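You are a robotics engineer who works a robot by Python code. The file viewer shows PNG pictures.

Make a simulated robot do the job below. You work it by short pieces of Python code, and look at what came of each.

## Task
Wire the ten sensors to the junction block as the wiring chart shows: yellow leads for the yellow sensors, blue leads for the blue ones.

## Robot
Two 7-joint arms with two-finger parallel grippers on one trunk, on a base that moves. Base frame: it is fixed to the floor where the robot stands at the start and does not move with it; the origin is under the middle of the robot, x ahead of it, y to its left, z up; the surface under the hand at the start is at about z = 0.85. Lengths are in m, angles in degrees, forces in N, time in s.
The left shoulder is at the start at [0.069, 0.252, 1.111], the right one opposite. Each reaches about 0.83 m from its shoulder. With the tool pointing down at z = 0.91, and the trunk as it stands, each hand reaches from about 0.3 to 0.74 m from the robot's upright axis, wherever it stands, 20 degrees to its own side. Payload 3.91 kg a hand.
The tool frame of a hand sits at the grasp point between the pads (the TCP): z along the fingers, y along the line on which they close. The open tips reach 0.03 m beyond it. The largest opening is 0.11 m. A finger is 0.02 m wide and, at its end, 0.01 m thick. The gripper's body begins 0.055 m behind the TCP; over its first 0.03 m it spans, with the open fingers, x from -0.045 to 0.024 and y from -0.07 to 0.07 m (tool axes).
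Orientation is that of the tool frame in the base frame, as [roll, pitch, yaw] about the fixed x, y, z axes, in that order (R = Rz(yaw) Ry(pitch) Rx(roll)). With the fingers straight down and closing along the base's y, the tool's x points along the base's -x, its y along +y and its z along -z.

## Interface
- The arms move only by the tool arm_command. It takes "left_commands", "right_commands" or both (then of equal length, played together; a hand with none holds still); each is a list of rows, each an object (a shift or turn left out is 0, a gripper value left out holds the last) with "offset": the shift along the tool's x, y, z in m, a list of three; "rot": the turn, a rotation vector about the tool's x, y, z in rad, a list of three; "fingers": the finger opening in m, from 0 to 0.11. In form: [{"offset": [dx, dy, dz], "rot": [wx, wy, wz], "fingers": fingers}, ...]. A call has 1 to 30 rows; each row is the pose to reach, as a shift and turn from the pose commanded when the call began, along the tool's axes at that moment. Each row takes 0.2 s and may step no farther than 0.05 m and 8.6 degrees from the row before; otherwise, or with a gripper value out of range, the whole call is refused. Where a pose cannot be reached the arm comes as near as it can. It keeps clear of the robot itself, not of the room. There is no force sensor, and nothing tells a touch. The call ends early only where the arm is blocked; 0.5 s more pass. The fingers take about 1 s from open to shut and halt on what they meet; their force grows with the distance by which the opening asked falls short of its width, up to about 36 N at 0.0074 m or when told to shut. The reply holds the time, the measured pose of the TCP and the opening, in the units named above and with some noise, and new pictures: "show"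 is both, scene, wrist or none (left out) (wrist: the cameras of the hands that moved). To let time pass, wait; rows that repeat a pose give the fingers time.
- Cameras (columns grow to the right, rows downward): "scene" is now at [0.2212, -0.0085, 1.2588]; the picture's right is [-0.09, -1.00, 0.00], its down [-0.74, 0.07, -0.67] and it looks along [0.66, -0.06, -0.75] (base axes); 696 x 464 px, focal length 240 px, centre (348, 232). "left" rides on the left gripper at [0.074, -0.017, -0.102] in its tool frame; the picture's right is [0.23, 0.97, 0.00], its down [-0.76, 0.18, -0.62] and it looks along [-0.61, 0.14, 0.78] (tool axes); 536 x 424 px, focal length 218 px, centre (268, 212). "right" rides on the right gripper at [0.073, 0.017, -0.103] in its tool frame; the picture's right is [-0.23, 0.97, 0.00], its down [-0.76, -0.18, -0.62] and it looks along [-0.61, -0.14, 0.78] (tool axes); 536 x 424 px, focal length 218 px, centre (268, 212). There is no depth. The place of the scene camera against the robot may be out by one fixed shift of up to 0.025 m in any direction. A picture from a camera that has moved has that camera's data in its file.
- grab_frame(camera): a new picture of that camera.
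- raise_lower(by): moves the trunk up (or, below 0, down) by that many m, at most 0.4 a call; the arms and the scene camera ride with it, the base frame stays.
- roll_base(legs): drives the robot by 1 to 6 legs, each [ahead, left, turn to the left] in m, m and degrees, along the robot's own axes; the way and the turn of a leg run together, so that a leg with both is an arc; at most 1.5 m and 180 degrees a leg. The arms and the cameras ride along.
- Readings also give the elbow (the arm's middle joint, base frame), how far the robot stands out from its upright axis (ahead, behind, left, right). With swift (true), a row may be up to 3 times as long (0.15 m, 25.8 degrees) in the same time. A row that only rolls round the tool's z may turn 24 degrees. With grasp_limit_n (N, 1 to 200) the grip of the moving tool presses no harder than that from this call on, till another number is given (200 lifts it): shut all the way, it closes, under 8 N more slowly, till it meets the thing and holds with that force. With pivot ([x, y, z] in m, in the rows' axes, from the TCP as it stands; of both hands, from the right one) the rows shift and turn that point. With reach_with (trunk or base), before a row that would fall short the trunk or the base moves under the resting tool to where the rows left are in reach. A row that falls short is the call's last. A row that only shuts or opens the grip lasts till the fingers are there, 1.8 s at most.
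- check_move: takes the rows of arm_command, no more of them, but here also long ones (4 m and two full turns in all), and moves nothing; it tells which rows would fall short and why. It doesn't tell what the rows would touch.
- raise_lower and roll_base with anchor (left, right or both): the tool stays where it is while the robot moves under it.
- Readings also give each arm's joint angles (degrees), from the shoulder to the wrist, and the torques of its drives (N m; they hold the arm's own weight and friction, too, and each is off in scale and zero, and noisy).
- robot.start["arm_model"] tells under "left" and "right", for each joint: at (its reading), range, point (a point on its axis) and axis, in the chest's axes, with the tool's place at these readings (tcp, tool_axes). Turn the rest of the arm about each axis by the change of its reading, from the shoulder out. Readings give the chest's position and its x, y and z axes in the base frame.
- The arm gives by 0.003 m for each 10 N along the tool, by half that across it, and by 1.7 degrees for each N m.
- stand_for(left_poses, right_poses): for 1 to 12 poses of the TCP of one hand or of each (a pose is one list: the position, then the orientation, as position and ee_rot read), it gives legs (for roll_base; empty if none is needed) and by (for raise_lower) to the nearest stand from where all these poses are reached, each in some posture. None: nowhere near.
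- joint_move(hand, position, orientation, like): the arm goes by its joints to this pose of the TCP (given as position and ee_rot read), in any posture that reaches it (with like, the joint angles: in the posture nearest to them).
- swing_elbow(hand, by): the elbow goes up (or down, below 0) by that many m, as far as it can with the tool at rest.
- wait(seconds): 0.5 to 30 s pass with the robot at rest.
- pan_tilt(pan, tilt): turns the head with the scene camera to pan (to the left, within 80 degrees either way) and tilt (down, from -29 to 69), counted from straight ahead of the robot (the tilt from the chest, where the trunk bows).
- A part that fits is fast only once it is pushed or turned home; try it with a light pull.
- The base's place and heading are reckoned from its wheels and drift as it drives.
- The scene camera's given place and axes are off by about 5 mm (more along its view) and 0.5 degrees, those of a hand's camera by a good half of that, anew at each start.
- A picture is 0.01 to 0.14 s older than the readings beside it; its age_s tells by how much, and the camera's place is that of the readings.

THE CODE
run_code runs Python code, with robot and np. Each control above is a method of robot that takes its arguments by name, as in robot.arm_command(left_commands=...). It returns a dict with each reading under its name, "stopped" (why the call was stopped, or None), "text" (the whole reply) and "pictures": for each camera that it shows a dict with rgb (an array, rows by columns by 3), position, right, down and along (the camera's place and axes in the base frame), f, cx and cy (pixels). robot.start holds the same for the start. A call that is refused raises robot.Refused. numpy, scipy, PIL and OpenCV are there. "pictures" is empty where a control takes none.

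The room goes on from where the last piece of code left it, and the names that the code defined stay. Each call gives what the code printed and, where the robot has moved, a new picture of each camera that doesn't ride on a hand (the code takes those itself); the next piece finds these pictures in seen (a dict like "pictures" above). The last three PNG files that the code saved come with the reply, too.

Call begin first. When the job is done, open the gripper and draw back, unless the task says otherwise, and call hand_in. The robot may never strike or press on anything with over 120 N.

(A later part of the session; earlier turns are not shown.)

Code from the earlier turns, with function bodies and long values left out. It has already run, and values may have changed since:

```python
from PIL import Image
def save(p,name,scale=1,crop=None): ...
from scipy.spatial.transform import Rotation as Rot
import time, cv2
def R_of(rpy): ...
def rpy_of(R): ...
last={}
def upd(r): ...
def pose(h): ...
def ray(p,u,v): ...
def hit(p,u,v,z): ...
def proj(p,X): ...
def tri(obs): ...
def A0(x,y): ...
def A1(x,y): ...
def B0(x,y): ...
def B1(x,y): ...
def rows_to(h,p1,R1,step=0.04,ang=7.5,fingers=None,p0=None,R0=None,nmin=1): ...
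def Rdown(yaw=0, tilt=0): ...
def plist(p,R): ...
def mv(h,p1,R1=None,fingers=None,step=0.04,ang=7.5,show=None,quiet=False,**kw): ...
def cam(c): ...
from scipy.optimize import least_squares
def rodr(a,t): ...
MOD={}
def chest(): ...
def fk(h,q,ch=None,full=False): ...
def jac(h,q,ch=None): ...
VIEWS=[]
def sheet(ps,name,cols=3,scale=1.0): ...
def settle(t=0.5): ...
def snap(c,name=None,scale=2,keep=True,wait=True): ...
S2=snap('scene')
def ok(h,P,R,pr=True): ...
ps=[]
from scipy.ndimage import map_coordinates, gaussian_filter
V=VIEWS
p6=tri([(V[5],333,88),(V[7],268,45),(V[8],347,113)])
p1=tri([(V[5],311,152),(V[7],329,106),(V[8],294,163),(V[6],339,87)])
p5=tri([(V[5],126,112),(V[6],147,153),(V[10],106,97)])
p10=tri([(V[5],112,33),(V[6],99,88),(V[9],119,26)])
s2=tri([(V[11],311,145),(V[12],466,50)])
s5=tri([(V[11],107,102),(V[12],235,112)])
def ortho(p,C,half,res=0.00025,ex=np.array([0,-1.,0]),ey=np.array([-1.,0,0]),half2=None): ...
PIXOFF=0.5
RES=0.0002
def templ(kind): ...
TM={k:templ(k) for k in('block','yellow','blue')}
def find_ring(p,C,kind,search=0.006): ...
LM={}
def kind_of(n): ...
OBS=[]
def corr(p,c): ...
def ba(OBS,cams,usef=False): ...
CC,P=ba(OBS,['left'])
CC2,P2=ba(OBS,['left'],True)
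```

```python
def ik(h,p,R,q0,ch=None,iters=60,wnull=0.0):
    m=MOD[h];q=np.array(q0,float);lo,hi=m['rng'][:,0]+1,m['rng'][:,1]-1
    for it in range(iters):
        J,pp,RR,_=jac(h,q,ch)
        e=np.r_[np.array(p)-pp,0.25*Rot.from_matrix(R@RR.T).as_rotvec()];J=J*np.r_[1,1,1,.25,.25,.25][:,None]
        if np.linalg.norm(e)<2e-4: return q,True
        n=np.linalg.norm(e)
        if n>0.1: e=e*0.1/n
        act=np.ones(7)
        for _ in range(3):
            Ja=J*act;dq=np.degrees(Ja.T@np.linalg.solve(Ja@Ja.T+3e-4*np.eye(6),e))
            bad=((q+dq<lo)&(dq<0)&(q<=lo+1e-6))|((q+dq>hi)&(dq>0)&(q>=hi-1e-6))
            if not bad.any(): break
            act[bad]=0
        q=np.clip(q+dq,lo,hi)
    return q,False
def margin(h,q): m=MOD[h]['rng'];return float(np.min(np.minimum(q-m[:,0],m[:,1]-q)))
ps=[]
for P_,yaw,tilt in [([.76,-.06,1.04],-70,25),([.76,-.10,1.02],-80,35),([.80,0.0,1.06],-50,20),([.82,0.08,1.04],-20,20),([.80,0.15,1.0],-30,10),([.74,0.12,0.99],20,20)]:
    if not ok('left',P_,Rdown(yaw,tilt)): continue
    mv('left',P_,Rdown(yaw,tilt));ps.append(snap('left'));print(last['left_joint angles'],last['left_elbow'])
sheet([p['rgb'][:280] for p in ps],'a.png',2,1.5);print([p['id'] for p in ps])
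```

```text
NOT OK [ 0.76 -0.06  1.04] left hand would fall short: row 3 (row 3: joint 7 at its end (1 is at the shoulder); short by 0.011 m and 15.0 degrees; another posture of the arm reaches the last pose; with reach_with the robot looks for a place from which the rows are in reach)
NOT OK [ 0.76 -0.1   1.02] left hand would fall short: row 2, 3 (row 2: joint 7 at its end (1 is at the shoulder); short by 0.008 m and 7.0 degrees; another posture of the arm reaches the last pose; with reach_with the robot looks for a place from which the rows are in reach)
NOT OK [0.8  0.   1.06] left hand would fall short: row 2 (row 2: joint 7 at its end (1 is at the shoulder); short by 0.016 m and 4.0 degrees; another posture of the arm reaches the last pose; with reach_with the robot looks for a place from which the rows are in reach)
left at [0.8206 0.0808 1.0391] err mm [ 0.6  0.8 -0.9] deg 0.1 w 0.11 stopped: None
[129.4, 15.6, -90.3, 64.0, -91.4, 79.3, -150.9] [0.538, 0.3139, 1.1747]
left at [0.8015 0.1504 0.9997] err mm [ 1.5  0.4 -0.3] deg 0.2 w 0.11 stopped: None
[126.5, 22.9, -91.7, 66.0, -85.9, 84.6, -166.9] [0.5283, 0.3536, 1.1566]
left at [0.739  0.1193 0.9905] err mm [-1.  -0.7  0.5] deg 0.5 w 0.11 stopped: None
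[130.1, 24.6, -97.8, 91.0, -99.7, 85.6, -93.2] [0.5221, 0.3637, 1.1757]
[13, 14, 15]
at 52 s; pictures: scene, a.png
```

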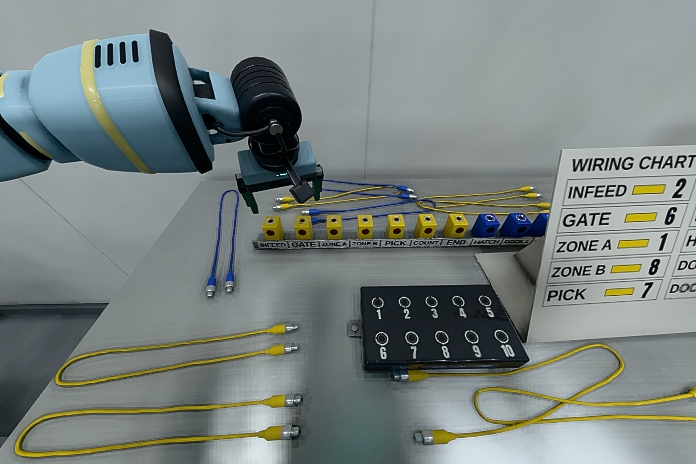

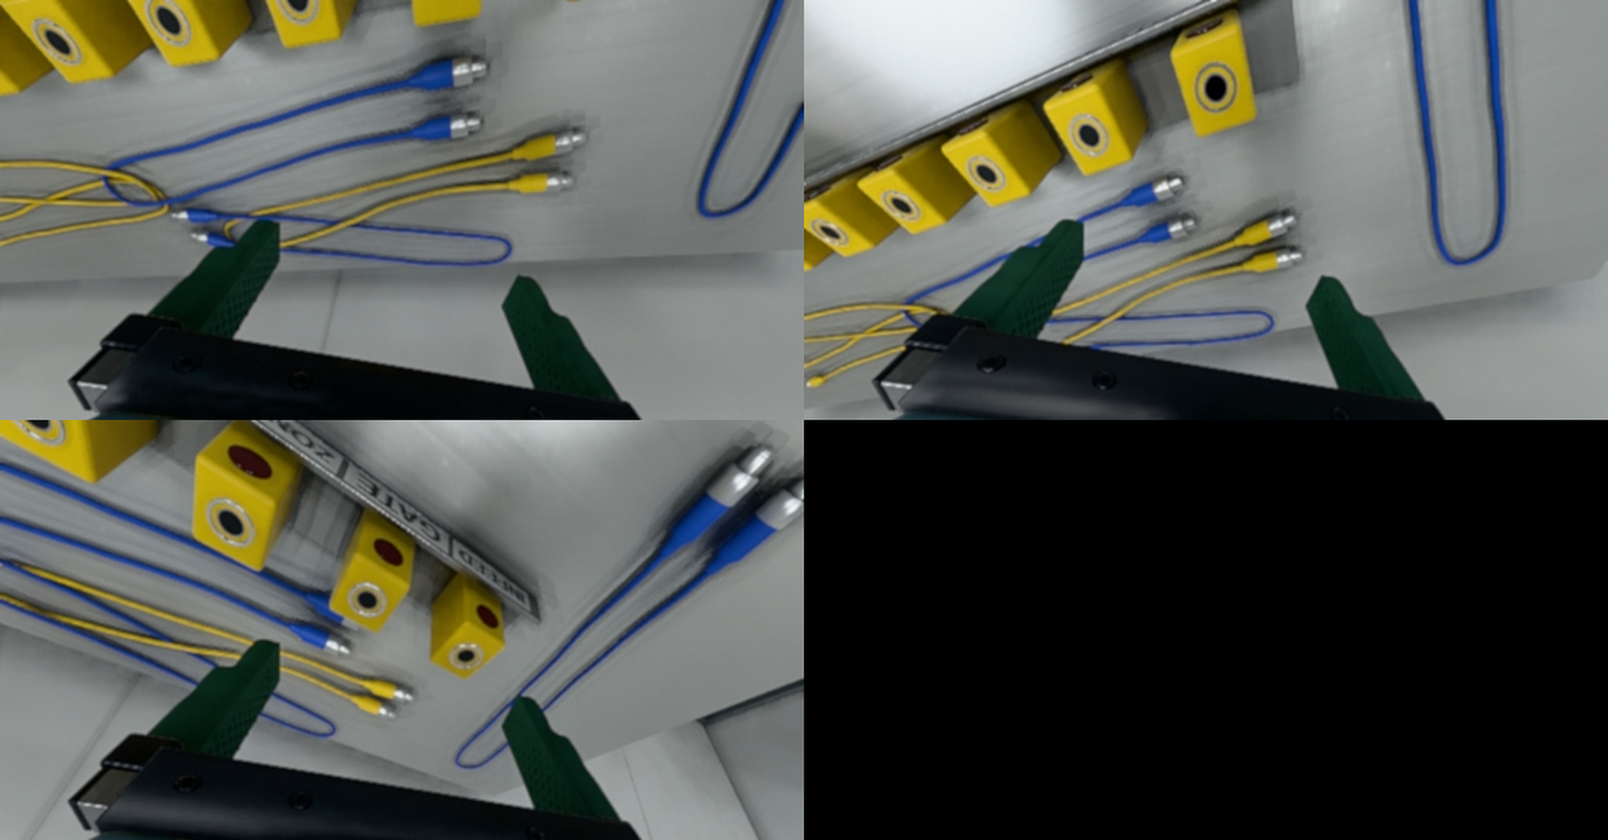

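```python
def Q(h): return np.array(last[h+'_joint angles'],float)
mv('left',[0.65,0.25,1.08],Rdown(0,20))
q=Q('left');print(q)
qf=q.copy();qf[4]+=180;qf[5]*=-1;qf[6]+=180
print(fk('left',qf)[0],fk('left',q)[0])
qt,o=ik('left',[0.66,0.2,1.08],Rdown(-40,25),qf);print(qt,o)
r=upd(robot.joint_move(hand='left',position=[0.66,0.2,1.08],orientation=[float(x) for x in rpy_of(Rdown(-40,25))],like=[float(x) for x in qt]));print(r['text'])
```

```text
left at [0.6493 0.2509 1.0781] err mm [-0.7  0.9 -1.9] deg 0.6 w 0.11 stopped: None
[ 138.4   54.1  -89.6  114.4  -89.5   89.9 -119.6]
[0.6502 0.251  1.0791] [0.6503 0.251  1.0792]
[133.7836  52.7475 -85.5118 111.9428  96.3002 -78.4909  21.0534] True
t: 59.8
left_position: [0.659, 0.2001, 1.0802]
left_ee_rot: [-179.7, 25.0, 140.0]
left_grip_width: 0.11
left_joint angles: [133.8, 52.9, -84.7, 112.1, 96.6, -79.0, 21.2]
left_joint torques: [13.48, -0.98, 8.81, -2.44, -0.29, 0.21, 0.1]
left_elbow: [0.4328, 0.5003, 1.1774]
right_position: [0.447, -0.42, 1.201]
right_ee_rot: [180.0, 0.1, -119.9]
right_grip_width: 0.11
right_joint angles: [51.9, 130.2, 2.5, 114.6, 136.4, -98.0, -39.7]
right_joint torques: [3.78, 10.15, 4.53, -5.67, -0.06, -0.04, 0.13]
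right_elbow: [0.1585, -0.5068, 1.326]
trunk travel left (down, up): [-0.38, 0.134]
robot x, y, heading: [0.1462, 0.0022, 0.2]
stands out: [0.572, 0.298, 0.568, 0.584]
chest position: [0.1957, -0.0016, 1.1262]
chest axes: [[0.8783, 0.0011, -0.4781], [-0.0013, 1.0, 0.0], [0.4781, 0.0006, 0.8783]]
head pan, tilt: [0.1, 44.9]
at 60 s; pictures: scene
```

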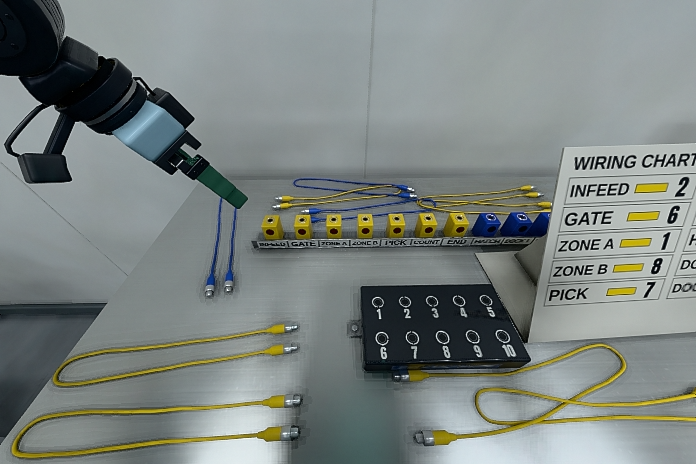

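```python
S3=snap('scene')
LM.update(P)
ps=[]
for P_,yaw,tilt in [([.74,0.0,1.06],-70,25),([.76,-.10,1.02],-80,35),([.76,-.12,1.02],-90,20),([.80,-.05,1.06],-60,20),([.72,-.02,1.0],-110,10),([.60,-.08,1.0],-120,0)]:
    if not ok('left',P_,Rdown(yaw,tilt)): continue
    mv('left',P_,Rdown(yaw,tilt));ps.append(snap('left'));print(last['left_joint angles'],last['left_elbow'])
sheet([p['rgb'][:280] for p in ps],'a.png',2,1.5);print([p['id'] for p in ps])
```

```text
left at [0.7399 0.0009 1.0598] err mm [-0.1  0.9 -0.2] deg 0.5 w 0.11 stopped: None
[128.4, 16.9, -84.8, 75.7, 101.4, -75.8, -9.9] [0.5353, 0.3208, 1.1758]
left at [ 0.7606 -0.0997  1.021 ] err mm [0.6 0.3 1. ] deg 0.4 w 0.11 stopped: None
[120.6, 3.8, -81.1, 60.4, 101.9, -66.6, -26.0] [0.5483, 0.2457, 1.1327]
left at [ 0.7603 -0.1207  1.0199] err mm [ 0.3 -0.7 -0.1] deg 0.8 w 0.11 stopped: None
[125.1, -13.3, -83.1, 33.0, 102.9, -83.1, -42.7] [0.5306, 0.1491, 1.1555]
left at [ 0.7988 -0.0505  1.0591] err mm [-1.2 -0.5 -0.9] deg 0.2 w 0.11 stopped: None
[129.5, -2.7, -86.1, 43.6, 99.6, -80.5, -13.1] [0.5371, 0.2037, 1.1824]
left at [ 0.7211 -0.0207  1.0029] err mm [ 1.1 -0.7  2.9] deg 0.4 w 0.11 stopped: None
[125.5, 5.5, -88.1, 63.3, 102.7, -89.5, -51.2] [0.5464, 0.2514, 1.1567]
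left at [ 0.5991 -0.0781  1.0004] err mm [-0.9  1.9  0.4] deg 0.3 w 0.11 stopped: None
[129.7, 0.2, -89.8, 84.9, 100.7, -91.2, -35.4] [0.5407, 0.2205, 1.1782]
[17, 18, 19, 20, 21, 22]
at 72 s; pictures: scene, a.png
```

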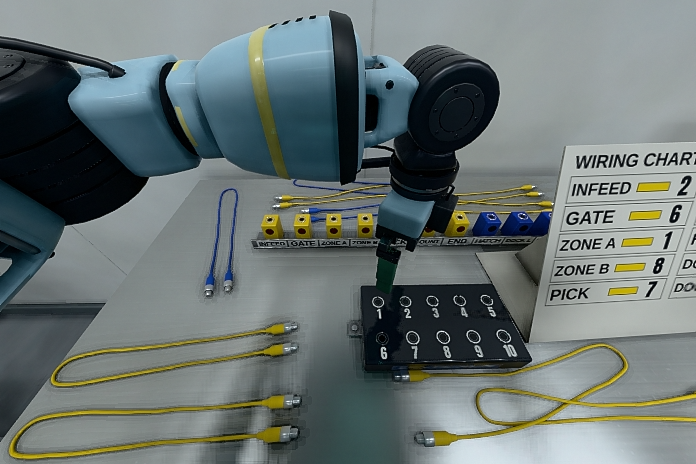

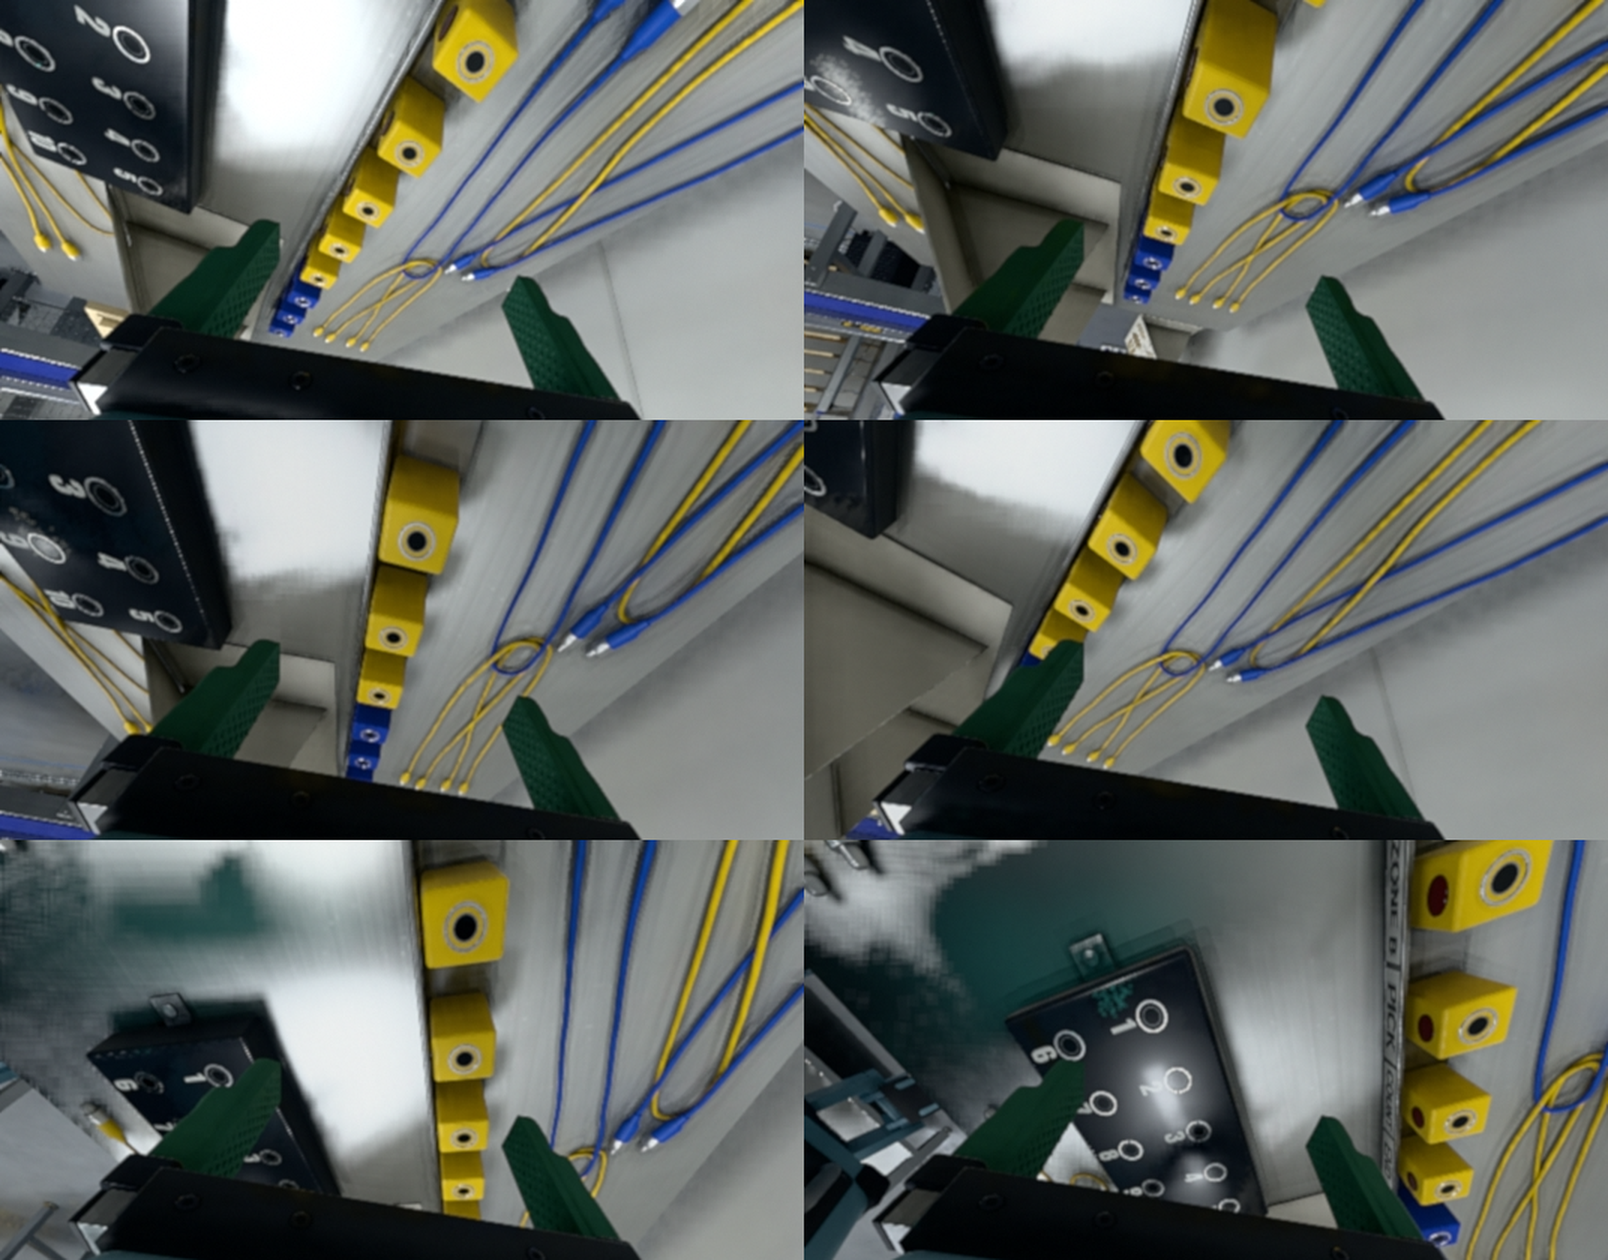

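```python
CAL={'left':CC['left'],'right':np.zeros(7),'scene':np.zeros(7)}
def cv(p): return corr(p,CAL[p['cam']])
for k in range(10): LM['s%d'%(k+1)]=np.array([0.7535+0.0017*(k-1),0.1011-0.068*(k-1),0.905])
def detect(ids,search=0.006,thr=0.8):
    out=[]
    for i in ids:
        o=[];q=cv(V[i])
        for n in LM:
            kd=kind_of(n)
            f=find_ring(q,LM[n],kd,search)
            if f and f[2]>(0.94 if kd=='yellow' else thr): out.append((i,n,f[1]));o.append('%s:%.2f'%(n,f[2]))
        print(i,o)
    return out
OBS=detect([i for i in range(5,23) if V[i]['cam']=='left'],0.007)
CC,P=ba(OBS,['left']);print(CC)
for n in P: print(n,P[n])
```

```text
5 ['p1:0.91', 'p6:0.81', 'p2:0.92', 'p3:0.92', 'p8:0.93', 'p4:0.91', 'p9:0.91', 'p5:0.91', 'p10:0.90']
6 ['p3:0.88', 'p8:0.93', 'p4:0.90', 'p9:0.93', 'p5:0.90', 'p10:0.92', 's3:0.97']
7 ['p1:0.92', 'p6:0.88', 'p2:0.89', 'p7:0.90', 'p8:0.82']
8 ['p1:0.87', 'p6:0.93', 'p7:0.87', 'p3:0.83', 'p4:0.90']
9 ['p1:0.90', 'p2:0.83', 'p3:0.89', 'p8:0.85', 'p4:0.90', 'p5:0.88', 's8:0.87']
10 ['p1:0.86', 'p6:0.84', 'p2:0.91', 'p7:0.91', 'p3:0.90', 'p8:0.86', 'p4:0.89', 'p9:0.91', 'p5:0.87']
11 ['s1:0.98', 's2:0.98', 's3:0.99', 's4:0.99', 's5:0.99', 's6:0.98']
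12 ['s2:0.99', 's3:0.99', 's4:0.99', 's5:0.98', 's6:0.97', 's7:0.96']
13 ['s4:0.99', 's5:0.99']
14 ['s1:1.00', 's2:0.99', 's3:0.99', 's4:0.98', 's5:0.97']
15 ['s1:0.98', 's2:0.99', 's3:0.99']
17 ['p2:0.88', 'p8:0.83', 's3:1.00', 's4:0.99']
18 ['p4:0.81', 's5:0.99']
19 ['s5:1.00', 's6:0.98']
20 ['s4:1.00', 's5:0.99']
21 ['s3:0.99', 's4:0.99', 's5:0.96']
22 ['p1:0.90', 'p6:0.86', 'p7:0.86', 'p8:0.82', 's4:0.99', 's5:0.99', 's6:0.98', 's7:0.96']
rms 0.5395604062513358 max 2.150882000843012
5 left 9 [ 0.72 -0.3 ] [0.3  0.12]
6 left 7 [-0.22 -0.12] [0.27 0.33]
7 left 5 [ 0.22 -0.28] [0.13 0.11]
8 left 5 [-0.12 -0.27] [0.22 0.06]
9 left 6 [0.2  0.51] [0.29 0.36]
10 left 9 [-0.53  0.34] [0.3 0.2]
11 left 6 [-0.23  0.65] [0.12 0.39]
12 left 6 [0.17 0.53] [0.12 0.46]
13 left 2 [-0.26  1.32] [0.03 0.11]
14 left 5 [ 0.   -0.35] [0.17 0.28]
15 left 3 [ 0.57 -0.66] [0.09 0.34]
17 left 4 [-0.47 -0.49] [0.35 0.43]
18 left 2 [0.44 0.2 ] [0.11 0.26]
19 left 2 [-0.52 -0.47] [0.47 0.16]
20 left 2 [-0.48 -0.67] [0.01 0.34]
21 left 3 [1.6  0.41] [0.39 0.39]
22 left 8 [-0.01  0.04] [0.3  0.19]
{'left': array([ 0.0002,  0.0011, -0.0043,  0.006 ,  0.0029, -0.0023,  0.    ])}
p1 [ 0.5733 -0.0506  0.8873]
p10 [ 0.5181 -0.237   0.8846]
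p2 [ 0.5751 -0.0969  0.8861]
p3 [ 0.5759 -0.1422  0.8862]
p4 [ 0.5764 -0.1879  0.8869]
p5 [ 0.578  -0.2348  0.8858]
p6 [ 0.5136 -0.0519  0.8873]
p7 [ 0.5144 -0.0975  0.8871]
p8 [ 0.5159 -0.1439  0.886 ]
p9 [ 0.5171 -0.1901  0.8851]
s1 [0.751  0.1672 0.9131]
s2 [0.7524 0.0995 0.9124]
s3 [0.754  0.0315 0.9122]
s4 [ 0.7555 -0.0369  0.9106]
s5 [ 0.7571 -0.1056  0.9102]
s6 [ 0.7595 -0.1754  0.9085]
s7 [ 0.7571 -0.2376  0.9143]
at 72 s; pictures: none, as the robot has not moved
```

```python
CAL['left']=CC['left'];LM.update(P)
ps=[]
mv('left',[0.60,0.1,1.0],Rdown(-90,0))
for P_,yaw,tilt in [([.56,0.05,0.92],-90,0),([.60,0.10,0.91],0,-10),([.62,0.26,0.91],0,-20),([.64,0.22,0.91],-90,-15),([.58,0.25,0.92],-150,-10)]:
    if not ok('left',P_,Rdown(yaw,tilt)): continue
    mv('left',[P_[0],P_[1],0.97],Rdown(yaw,tilt),quiet=True)
    mv('left',P_,Rdown(yaw,tilt));ps.append(snap('left'));print(last['left_joint angles'],last['left_elbow'])
    mv('left',[P_[0],P_[1],0.97],Rdown(yaw,tilt),quiet=True)
sheet([p['rgb'][:280] for p in ps],'a.png',2,1.5);print([p['id'] for p in ps])
```

```text
left at [0.6004 0.0987 0.9972] err mm [ 0.4 -1.3 -2.8] deg 0.1 w 0.11 stopped: None
left at [0.5601 0.0479 0.9198] err mm [ 0.1 -2.1 -0.2] deg 0.2 w 0.11 stopped: None
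[125.4, 22.8, -97.7, 113.5, 93.7, -82.9, -0.2] [0.53, 0.3542, 1.1456]
left at [0.6012 0.102  0.9099] err mm [ 1.2  2.  -0.1] deg 0.2 w 0.11 stopped: None
[127.7, 27.9, -104.0, 103.3, 105.1, -81.6, 72.2] [0.5185, 0.3841, 1.1552]
left at [0.622  0.2601 0.9081] err mm [ 2.   0.1 -1.9] deg 0.4 w 0.11 stopped: None
[125.7, 45.8, -104.7, 96.3, 108.8, -93.3, 48.3] [0.4647, 0.4716, 1.141]
left at [0.6403 0.2208 0.9087] err mm [ 0.3  0.8 -1.3] deg 0.3 w 0.11 stopped: None
[125.3, 38.6, -102.5, 105.9, 86.7, -94.4, -23.1] [0.4927, 0.4367, 1.142]
left at [0.5812 0.2493 0.9206] err mm [ 1.2 -0.7  0.6] deg 0.2 w 0.11 stopped: None
[128.0, 56.1, -100.9, 127.4, 82.2, -86.0, -78.6] [0.4221, 0.5102, 1.1401]
[23, 24, 25, 26, 27]
at 94 s; pictures: scene, a.png
```

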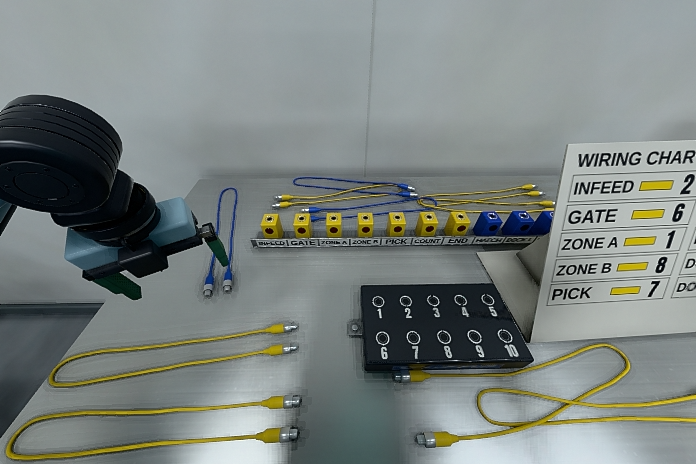

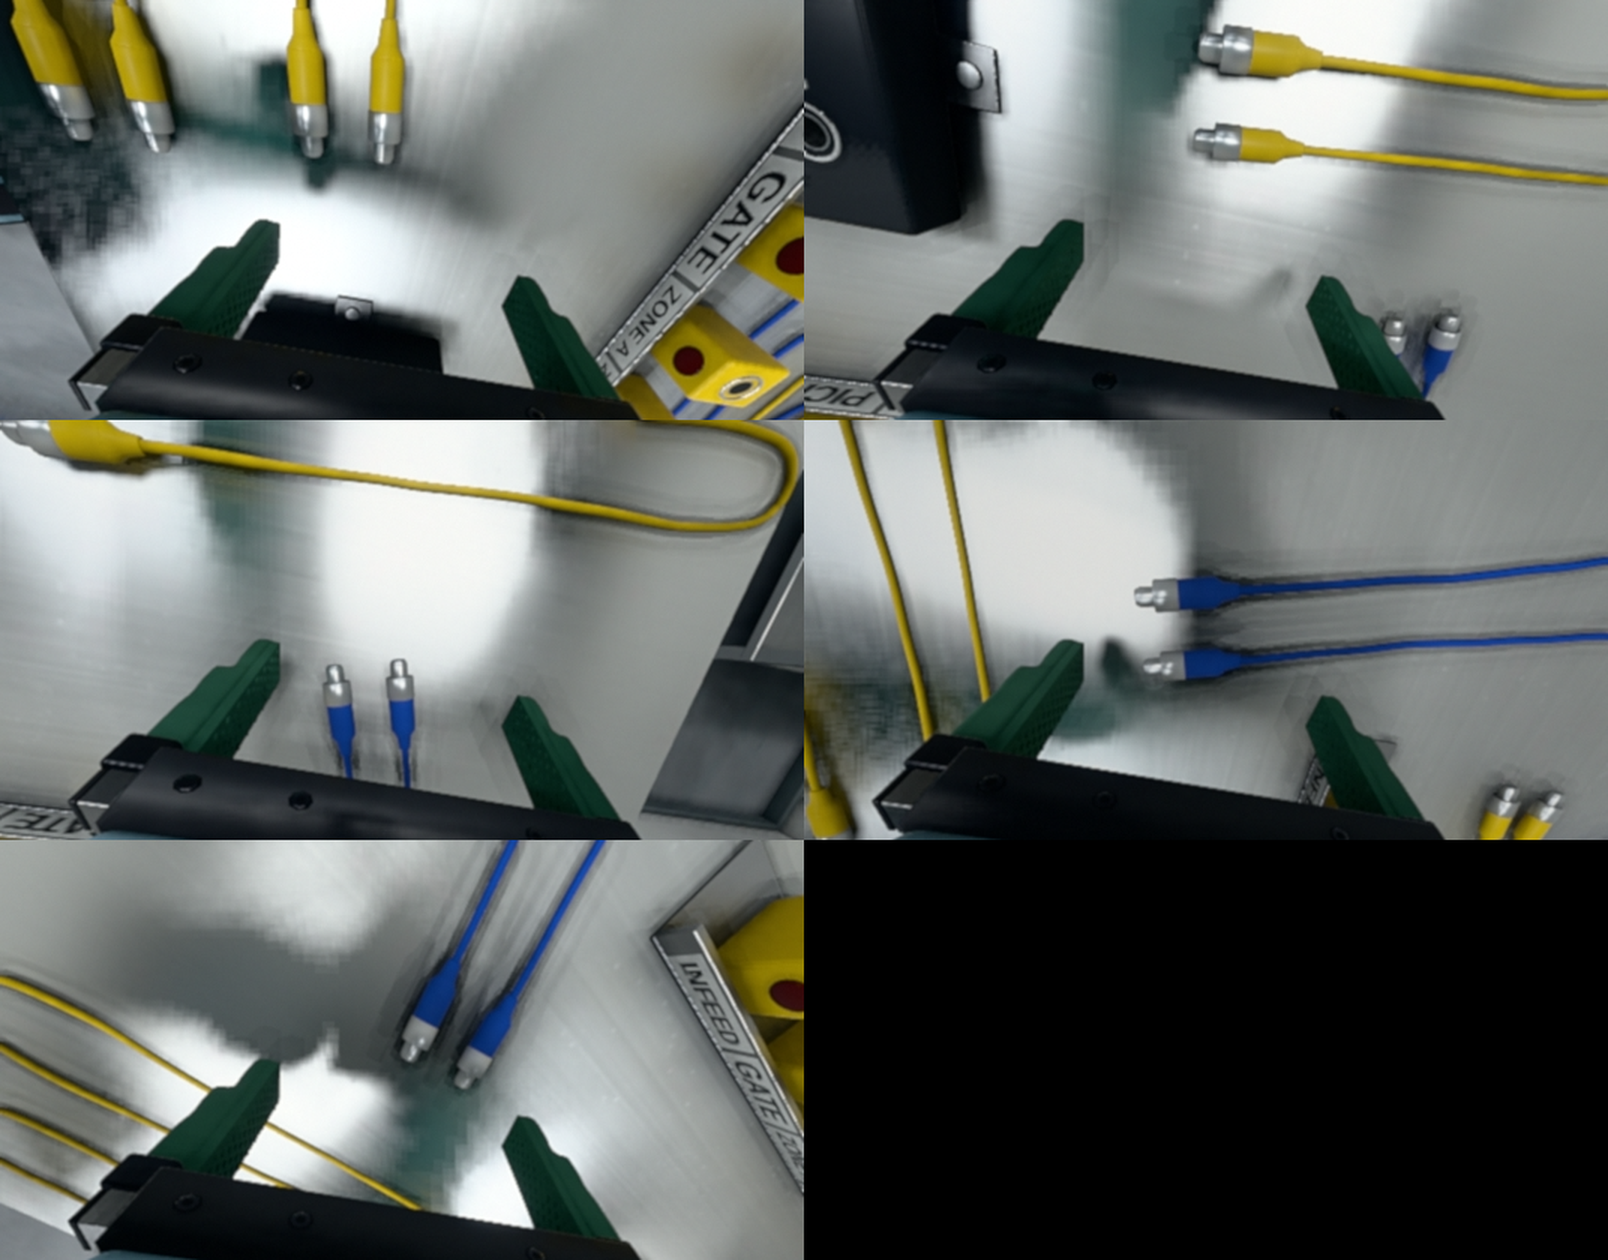

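```python
from PIL import ImageDraw
def topmap(p,C,hy,hx,res=0.00025,grid=0.01,marks=None):
    im=Image.fromarray(ortho(cv(p),C,hy,res,half2=hx));d=ImageDraw.Draw(im,'RGBA')
    def px(X): return ((C[1]-X[1]+hy)/res,(C[0]-X[0]+hx)/res)
    if grid:
        for y in np.arange(np.ceil((C[1]-hy)/grid),np.floor((C[1]+hy)/grid)+1)*grid:
            u=px([0,y])[0];d.line([(u,0),(u,im.height)],fill=(255,0,0,70));d.text((u+2,2),'%d'%round(y*1000),fill=(255,0,0,255))
        for x in np.arange(np.ceil((C[0]-hx)/grid),np.floor((C[0]+hx)/grid)+1)*grid:
            v=px([x,0])[1];d.line([(0,v),(im.width,v)],fill=(255,0,0,70));d.text((2,v+1),'%d'%round(x*1000),fill=(255,0,0,255))
    for X in (marks or []):
        u,v=px(X);d.ellipse([u-3,v-3,u+3,v+3],outline=(0,255,0,255))
    return np.array(im)
def T(i,x,y,tile): return (cv(V[i]),(x-804*(tile%2))/1.5,(y-420*(tile//2))/1.5)
print(tri([T(23,385,160,0),T(24,1191,139,1)]))
print(tri([T(23,391,12,0),T(24,1303,151,1)]))
print(tri([T(25,334,664,2),T(26,1144,667,3),T(27,463,1084,4)]))
print(tri([T(25,347,752,2),T(26,1243,659,3),T(27,514,993,4)]))
sheet([topmap(V[24],[0.525,0.115,0.86],0.045,0.03,0.000125),topmap(V[23],[0.525,0.115,0.86],0.045,0.03,0.000125),topmap(V[26],[0.635,0.255,0.86],0.045,0.04,0.000125),topmap(V[25],[0.635,0.255,0.86],0.045,0.04,0.000125)],'a.png',2)
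```

```text
(array([0.5451, 0.0827, 0.8436]), [array([-0.5, -0.1]), array([-0.1,  0.6])])
(array([0.5371, 0.1378, 0.847 ]), [array([0., 0.]), array([ 0., -0.])])
(array([0.6103, 0.2265, 0.8562]), [array([-0.9,  1.1]), array([0.9, 0.3]), array([-2. ,  0.9])])
(array([0.6613, 0.2409, 0.8496]), [array([-1. ,  1.3]), array([-0.8,  0.3]), array([-1.6, -0.3])])
at 94 s; pictures: a.png
```

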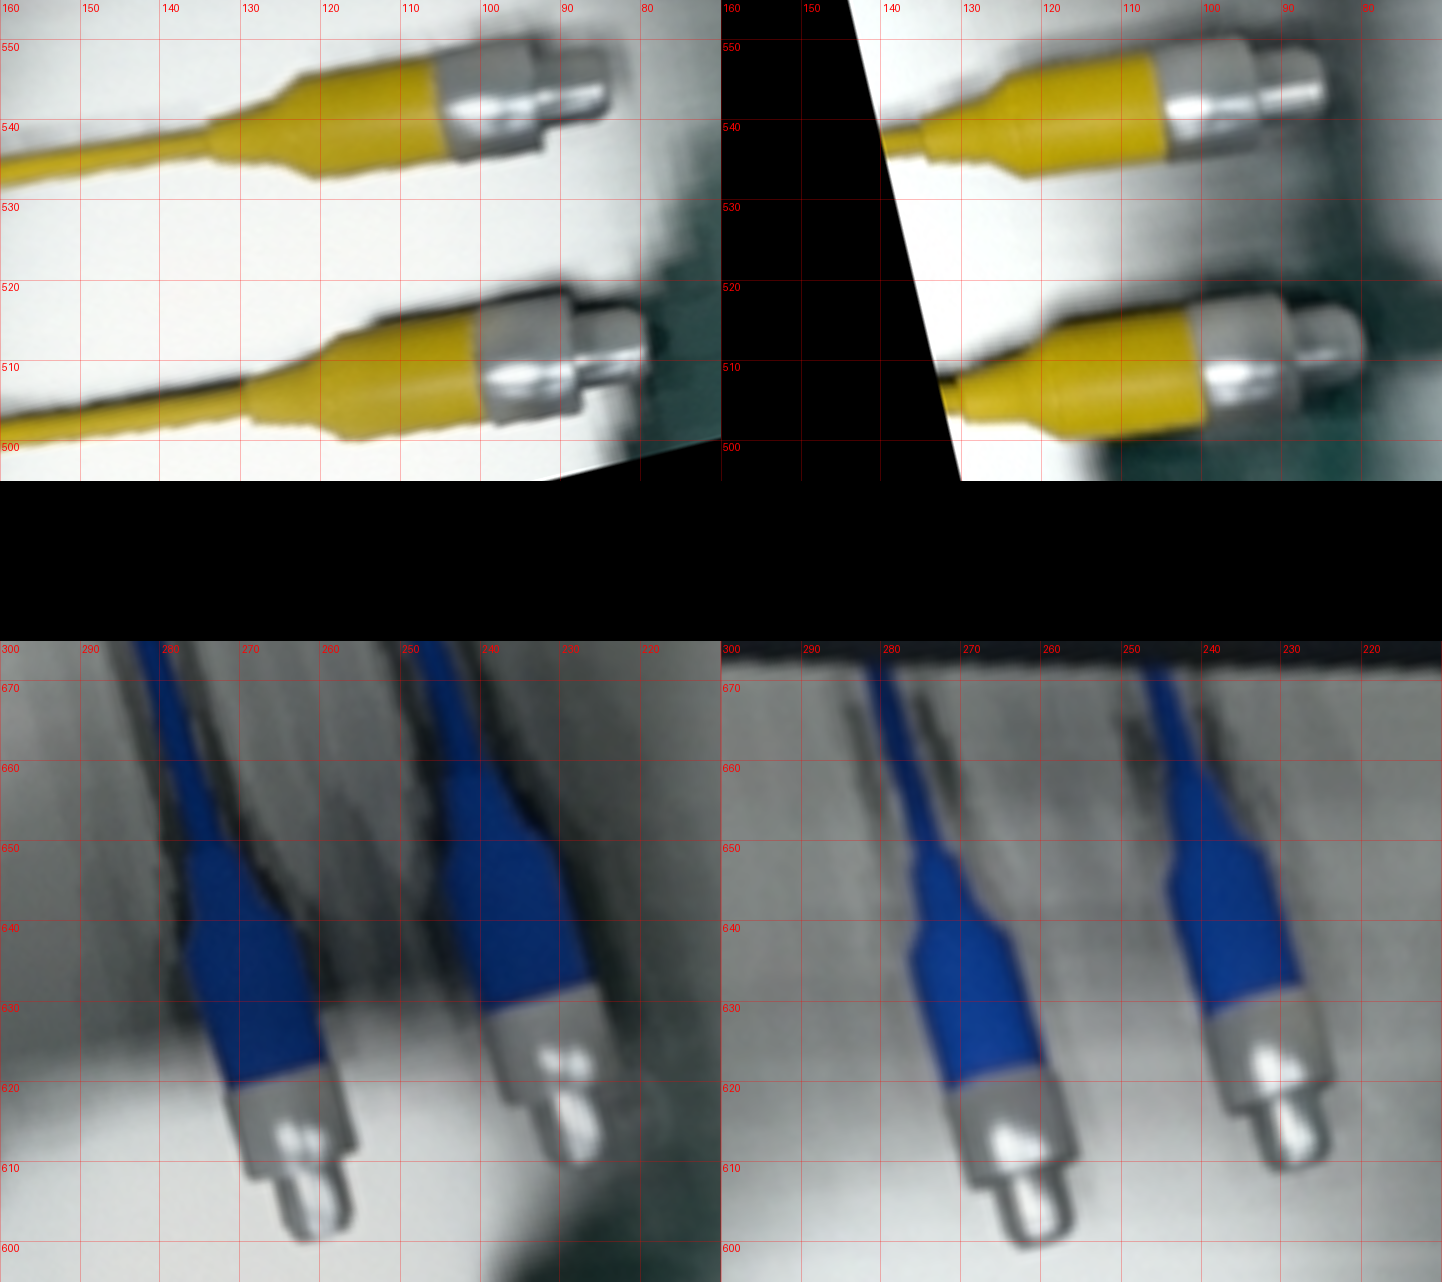

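```python
def rel(h,d=(0,0,0),w=(0,0,0),n=1,fingers=None,hold=0,**kw):
    # d, w given in base axes (m, degrees)
    p0,R0=pose(h);dt=R0.T@np.array(d,float);wt=R0.T@np.radians(w)
    rows=[{'offset':[float(x) for x in dt*i/n],'rot':[float(x) for x in wt*i/n]} for i in list(range(1,n+1))+[n]*hold]
    if fingers is not None:
        for r in rows: r['fingers']=float(fingers)
    return upd(robot.arm_command(**{h+'_commands':rows},**kw))
def grip(h,w,**kw):
    r=upd(robot.arm_command(**{h+'_commands':[{'fingers':float(w)}]},**kw));print(h,'width',last[h+'_grip_width']);return r
def wrench(h,tau=None):
    J,p,R,_=jac(h,Q(h));return J,np.array(last[h+'_joint torques'])
mv('left',[0.63,0.12,0.96],Rdown(-90,0),fingers=0.014)
mv('left',[0.63,0.12,0.892],Rdown(-90,0),step=0.02)
mv('left',[0.63,0.12,0.892],Rdown(-90,0))
p0=pose('left')[0];c=0
for i in range(20):
    rel('left',[0,0,-0.001]);c+=0.001
    p=pose('left')[0];lag=p[2]-(p0[2]-c)
    print(i,p,'lag %.1f'%(lag*1000),last['left_ee_rot'],last['left_joint torques'],last['t'])
    if lag>0.0028: break
rel('left',[0,0,0.02],n=2);print(pose('left')[0])
```

```text
left at [0.6309 0.1203 0.9601] err mm [0.9 0.3 0.1] deg 0.2 w 0.0135 stopped: None
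left at [0.6291 0.1195 0.8918] err mm [-0.9 -0.5 -0.2] deg 0.4 w 0.0135 stopped: None
left at [0.6306 0.1202 0.8918] err mm [ 0.6  0.2 -0.2] deg 0.5 w 0.0135 stopped: None
0 [0.6319 0.12   0.891 ] lag 0.2 [-179.6, -0.3, 90.0] [16.79, 0.41, 8.28, -0.76, -0.22, -0.04, 0.13] 99.2
1 [0.632 0.12  0.891] lag 1.2 [-179.6, -0.3, 90.0] [16.97, 0.08, 8.56, -0.61, -0.19, -0.21, 0.16] 99.5
2 [0.6315 0.1212 0.8909] lag 2.1 [-179.6, -0.3, 90.0] [16.68, 0.15, 8.4, -0.86, -0.16, -0.07, 0.12] 99.9
3 [0.6314 0.1199 0.8894] lag 1.6 [-179.6, -0.3, 90.0] [16.23, 0.99, 8.08, -1.0, -0.24, -0.05, 0.07] 100.4
4 [0.6313 0.1194 0.8892] lag 2.4 [-179.6, -0.3, 90.0] [16.83, 0.34, 8.43, -0.88, -0.22, -0.08, 0.12] 100.9
5 [0.6314 0.1204 0.8875] lag 1.7 [-179.6, -0.3, 90.0] [16.48, 0.23, 8.3, -0.89, -0.22, -0.13, 0.16] 101.3
6 [0.6309 0.1202 0.8855] lag 0.7 [-179.6, -0.3, 90.0] [16.71, -0.17, 8.48, -0.84, -0.26, -0.13, 0.08] 101.8
7 [0.6312 0.1206 0.8843] lag 0.5 [-179.6, -0.3, 90.0] [17.02, 0.29, 7.93, -0.59, -0.21, -0.12, 0.1] 102.2
8 [0.6301 0.12   0.8833] lag 0.5 [-179.6, -0.3, 90.0] [16.71, 0.07, 8.24, -1.18, -0.24, -0.06, 0.14] 102.6
9 [0.6307 0.1202 0.8824] lag 0.6 [-179.6, -0.3, 90.0] [16.66, 0.45, 8.13, -0.79, -0.24, -0.08, 0.11] 103.1
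10 [0.6312 0.1182 0.8824] lag 1.6 [-179.6, -0.3, 90.0] [17.82, 0.85, 8.32, -0.73, -0.03, -0.21, 0.08] 103.9
11 [0.6308 0.1185 0.8801] lag 0.3 [-179.6, -0.3, 90.0] [16.53, 0.26, 8.26, -0.7, -0.23, -0.1, 0.15] 104.3
12 [0.6306 0.1195 0.8795] lag 0.7 [-179.7, -0.3, 90.0] [16.74, 0.71, 8.03, -0.34, -0.18, -0.15, 0.15] 104.7
13 [0.6306 0.1195 0.8795] lag 1.7 [-179.7, -0.3, 90.0] [15.6, 0.87, 8.17, -0.59, -0.32, 0.06, 0.23] 105.0
14 [0.6306 0.1195 0.8795] lag 2.7 [-179.8, -0.2, 90.0] [14.52, 1.27, 7.39, -0.32, -0.35, 0.12, 0.12] 105.3
15 [0.6306 0.1195 0.8795] lag 3.7 [-179.8, -0.2, 90.0] [13.66, 0.71, 6.56, -0.45, -0.4, 0.17, 0.14] 105.6
[0.6313 0.1198 0.8968]
at 107 s; pictures: scene
```

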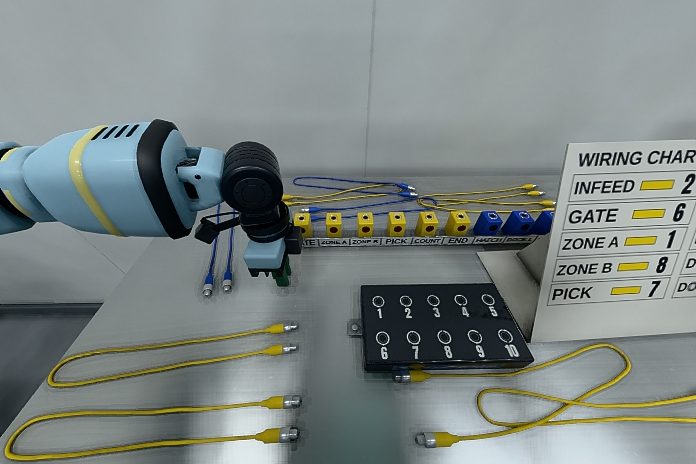

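```python
mv('left',[0.63,0.10,0.97],Rdown(-90,0))
mv('left',[0.56,-0.12,0.95],Rdown(-90,35))
rec=[]
steps=[(0,0,0),(1,0,0),(1,0,0),(1,0,0),(-1,0,0),(-1,0,0),(0,1,0),(0,1,0),(0,1,0),(0,-1,0),(0,-1,0),(0,0,-1),(0,0,-1),(0,0,-1),(0,0,1),(0,0,1),(0,0,0),(0,0,0)]
c=np.zeros(3)
for s in steps:
    rel('left',np.array(s)*0.001);c=c+np.array(s)*0.001
    p=snap('left',keep=False,wait=False);q=cv(p)
    ob={}
    for n in ['p1','p2','p3','p4','p7','p8','p9']:
        f=find_ring(q,LM[n],'block',0.005)
        if f and f[2]>0.75: ob[n]=f[1]
    rec.append((c.copy(),pose('left')[0],q,ob,fk('left',Q('left'))[0]))
save(p,'a.png',2)
c0,m0,q0,ob0,f0=rec[0]
X0={n:hit(q0,*ob0[n],0.886) for n in ob0}
for c,m,q,ob,f_ in rec:
    ns=[n for n in ob if n in X0]
    def rs(t):
        qq=dict(q0);qq['position']=q0['position']+t
        return np.ravel([proj(qq,X0[n])-ob[n] for n in ns])
    s=least_squares(rs,np.zeros(3),x_scale=0.001)
    print('cmd',(c*1000).round(1),'read',((m-m0)*1000).round(1),'camread',((q['position']-q0['position'])*1000).round(1),'fk',((f_-f0)*1000).round(1),'vis',(s.x*1000).round(1),len(ns),s.fun.std().round(2))
```

```text
left at [0.6302 0.1002 0.97  ] err mm [0.2 0.2 0. ] deg 0.2 w 0.0133 stopped: None
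left at [ 0.5593 -0.1175  0.9513] err mm [-0.7  2.5  1.3] deg 0.5 w 0.0133 stopped: None
cmd [0. 0. 0.] read [0. 0. 0.] camread [0. 0. 0.] fk [0. 0. 0.] vis [0. 0. 0.] 3 0.0
cmd [1. 0. 0.] read [ 1.3  0.  -0.4] camread [ 0.  -1.4  0.4] fk [ 0.6 -0.9  0.7] vis [1.  0.1 0. ] 3 0.03
cmd [2. 0. 0.] read [ 1.5 -3.2 -0.5] camread [ 2.  -1.1 -0.4] fk [ 1.6 -1.1 -0.1] vis [ 2. -1.  0.] 3 0.02
cmd [3. 0. 0.] read [ 2.5 -1.3  0.2] camread [ 3.5 -1.1  0.6] fk [ 2.7 -1.1 -0.2] vis [ 3. -1.  0.] 3 0.02
cmd [2. 0. 0.] read [ 0.6 -1.7 -0.9] camread [ 1.5 -1.   0.1] fk [ 1.6 -1.1 -0.1] vis [ 1.9 -1.1 -0. ] 3 0.03
cmd [1. 0. 0.] read [ 1.9 -1.2 -0.2] camread [ 1.7 -0.4  0.9] fk [ 0.7 -1.2 -0. ] vis [ 0.9 -1.1 -0. ] 3 0.01
cmd [1. 1. 0.] read [ 1.9 -1.2 -0.2] camread [ 1.7 -0.4  0.9] fk [ 0.7 -1.2 -0.1] vis [ 0.9 -1.1 -0. ] 3 0.0
cmd [1. 2. 0.] read [ 0.9 -0.7  0.2] camread [ 1.9  0.8 -0.5] fk [ 0.5  0.  -0. ] vis [1.  0.5 0.2] 3 0.02
cmd [1. 3. 0.] read [ 1.   0.2 -0.8] camread [0.9 0.8 0.5] fk [0.9 0.9 0.7] vis [1.  1.4 0. ] 3 0.03
cmd [1. 2. 0.] read [ 1.3  0.7 -1.1] camread [-0.5  0.5 -1.5] fk [ 0.5 -0.1 -0.7] vis [ 0.9  0.7 -0.9] 3 0.03
cmd [1. 1. 0.] read [ 0.6 -0.8 -0.3] camread [ 0.7 -0.3  0.5] fk [ 1.4 -0.9  0.7] vis [ 0.9 -0.4 -0.1] 3 0.02
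cmd [ 1.  1. -1.] read [-0.1 -1.9 -2.3] camread [ 1.2 -0.7 -1.2] fk [ 1.3 -0.6 -0.7] vis [ 1.1 -0.5 -1. ] 3 0.03
cmd [ 1.  1. -2.] read [-0.3 -1.9 -3.1] camread [ 0.6 -0.4 -2.9] fk [ 0.9 -0.7 -2.5] vis [ 1.  -0.4 -2.4] 3 0.01
cmd [ 1.  1. -3.] read [ 1.1 -2.5 -4.5] camread [ 1.3  0.4 -5. ] fk [ 1.1 -0.7 -3.6] vis [ 1.  -0.4 -3.5] 3 0.05
cmd [ 1.  1. -2.] read [ 0.4 -2.6 -1.9] camread [-0.2 -1.2 -2.5] fk [ 1.2 -0.7 -2.4] vis [ 1.  -0.5 -2.6] 3 0.02
cmd [ 1.  1. -1.] read [ 0.5 -1.3 -1. ] camread [-0.1  0.7 -2.4] fk [ 1.3 -0.6 -1.2] vis [ 1.1 -0.4 -1. ] 3 0.04
cmd [ 1.  1. -1.] read [ 0.5 -1.3 -1.1] camread [-0.1  0.8 -2.4] fk [ 1.3 -0.6 -1.3] vis [ 1.1 -0.3 -1. ] 3 0.04
cmd [ 1.  1. -1.] read [ 0.4 -1.3 -1.2] camread [-0.1  0.8 -2.5] fk [ 1.3 -0.6 -1.2] vis [ 1.1 -0.4 -1.1] 3 0.03
at 118 s; pictures: scene, a.png
```

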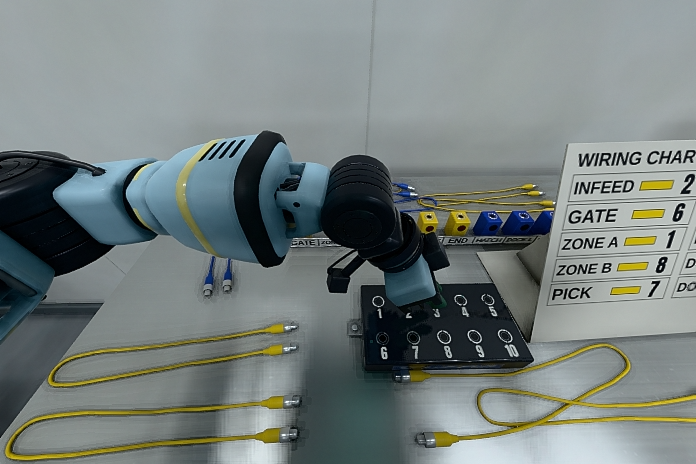

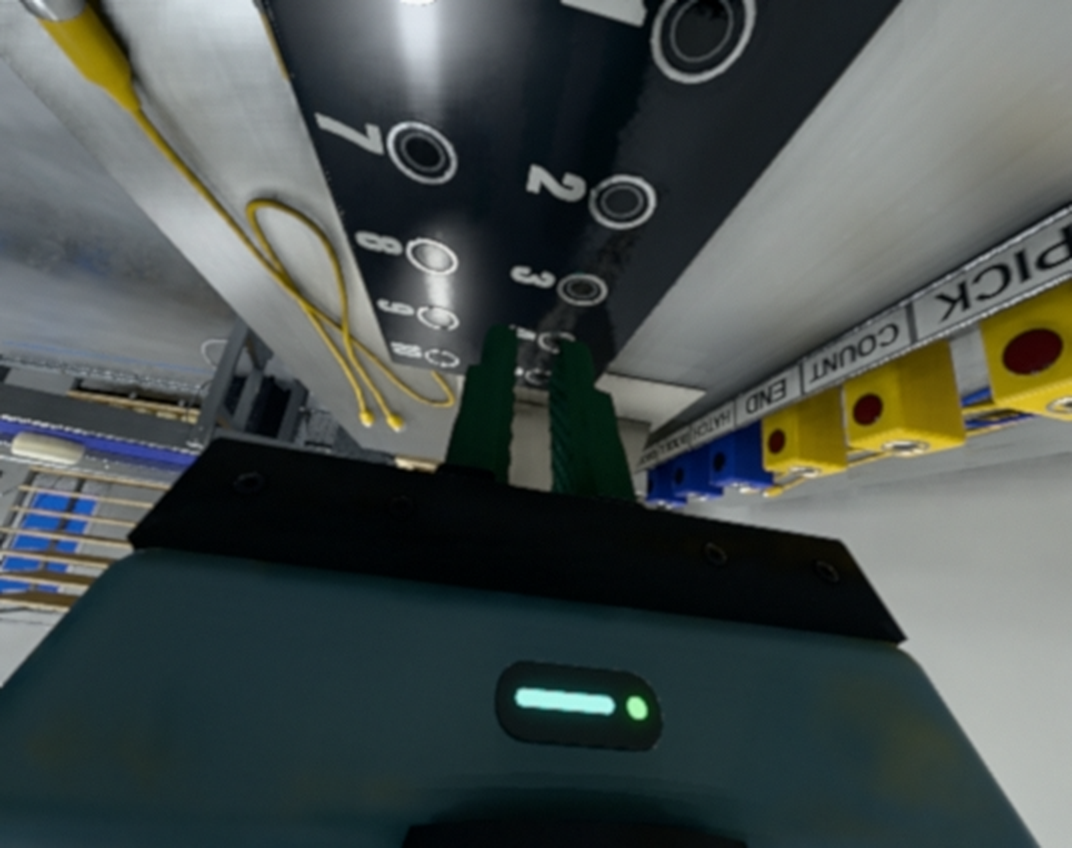

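```python
def lm_model(g):
    # g: p1 xyz, yaw, pitch y, row dx ; s1 xyz, yaw, pitch
    L={};u=np.array([np.sin(g[3]),-np.cos(g[3]),0]);v=np.array([-np.cos(g[3]),-np.sin(g[3]),0])
    for k in range(10): L['p%d'%(k+1)]=g[:3]+u*g[4]*(k%5)+v*g[5]*(k//5)
    u=np.array([np.sin(g[9]),-np.cos(g[9]),0])
    for k in range(10): L['s%d'%(k+1)]=g[6:9]+u*g[10]*k
    return L
G=np.array([0.5733,-0.0506,0.886,0.025,0.046,0.06,0.751,0.167,0.911,0.025,0.068])
def ba2(OBS,cams,G,free_scene=True):
    ids=sorted({o[0] for o in OBS});nc=6*len(cams)
    def res(x):
        cs={c:x[6*k:6*k+6] for k,c in enumerate(cams)};L=lm_model(x[nc:nc+11]);D=x[nc+11:].reshape(-1,3)
        cvs={}
        for k,i in enumerate(ids):
            q=corr(V[i],cs[V[i]['cam']]);q['position']=q['position']+D[k];cvs[i]=q
        r=[(proj(cvs[i],L[n])-uv)/(0.25 if V[i]['cam']=='scene' else 0.12) for i,n,uv in OBS]
        pri=[np.r_[cs[c][:3]/(0.02 if c=='scene' else 0.004),cs[c][3:6]/0.008] for c in cams]
        return np.r_[np.ravel(r),np.ravel(pri),D.ravel()/0.0006]
    x0=np.r_[np.ravel([CAL[c][:6] for c in cams]),G,np.zeros(3*len(ids))]
    s=least_squares(res,x0,loss='soft_l1',f_scale=2,x_scale=0.001)
    r=res(s.x)[:2*len(OBS)].reshape(-1,2)*0.12;D=s.x[nc+11:].reshape(-1,3)
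    print('rms',np.sqrt((r**2).mean()),'max',abs(r).max(),'D rms',D.std(0)*1000)
    for k,i in enumerate(ids):
        rr=r[[o[0]==i for o in OBS]];print(i,V[i]['cam'],len(rr),np.sqrt((rr**2).mean()).round(2),(D[k]*1000).round(1))
    return {c:s.x[6*k:6*k+6] for k,c in enumerate(cams)},s.x[nc:nc+11]
CC,G=ba2(OBS,['left'],G);print(CC,G);CAL.update(CC);LM=lm_model(G)
sheet([topmap(S2,[0.55,-0.14,0.886],0.13,0.07,0.0004,None,[LM['p%d'%k] for k in range(1,11)]),topmap(S2,[0.76,-0.14,0.911],0.36,0.06,0.001,None,[LM['s%d'%k] for k in range(1,11)])],'a.png',1)
```

```text
rms 0.07018854953240672 max 0.24479982266669253 D rms [0.6955 0.41   0.3461]
5 left 9 0.05 [-0.4  0.5 -0.2]
6 left 7 0.06 [-0.3 -0.6 -0.3]
7 left 5 0.03 [-0.  -0.1  0. ]
8 left 5 0.09 [ 0.2 -0.4 -0.3]
9 left 7 0.09 [ 0.2  0.2 -0.3]
10 left 9 0.05 [ 0.7 -0.5  0.1]
11 left 6 0.04 [ 0.7 -0.1 -0. ]
12 left 6 0.07 [ 1.2  0.4 -0.3]
13 left 2 0.05 [ 0.4 -0.4  0.7]
14 left 5 0.09 [-0.8  0.4  0.1]
15 left 3 0.03 [-1.1  0.2 -0.6]
17 left 4 0.1 [-0.9  0.6  0.7]
18 left 2 0.01 [ 0.6 -0.1 -0. ]
19 left 2 0.03 [-1.   0.4 -0. ]
20 left 2 0.04 [-0.6  0.3  0.1]
21 left 3 0.03 [ 0.9 -0.9  0. ]
22 left 8 0.11 [ 0.2 -0.1  0.4]
{'left': array([ 0.0003,  0.0008, -0.0046,  0.0053,  0.0038, -0.0051])} [ 0.5733 -0.0507  0.8869  0.0239  0.0459  0.0598  0.7504  0.1675  0.9118  0.0237  0.068 ]
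at 118 s; pictures: a.png
```

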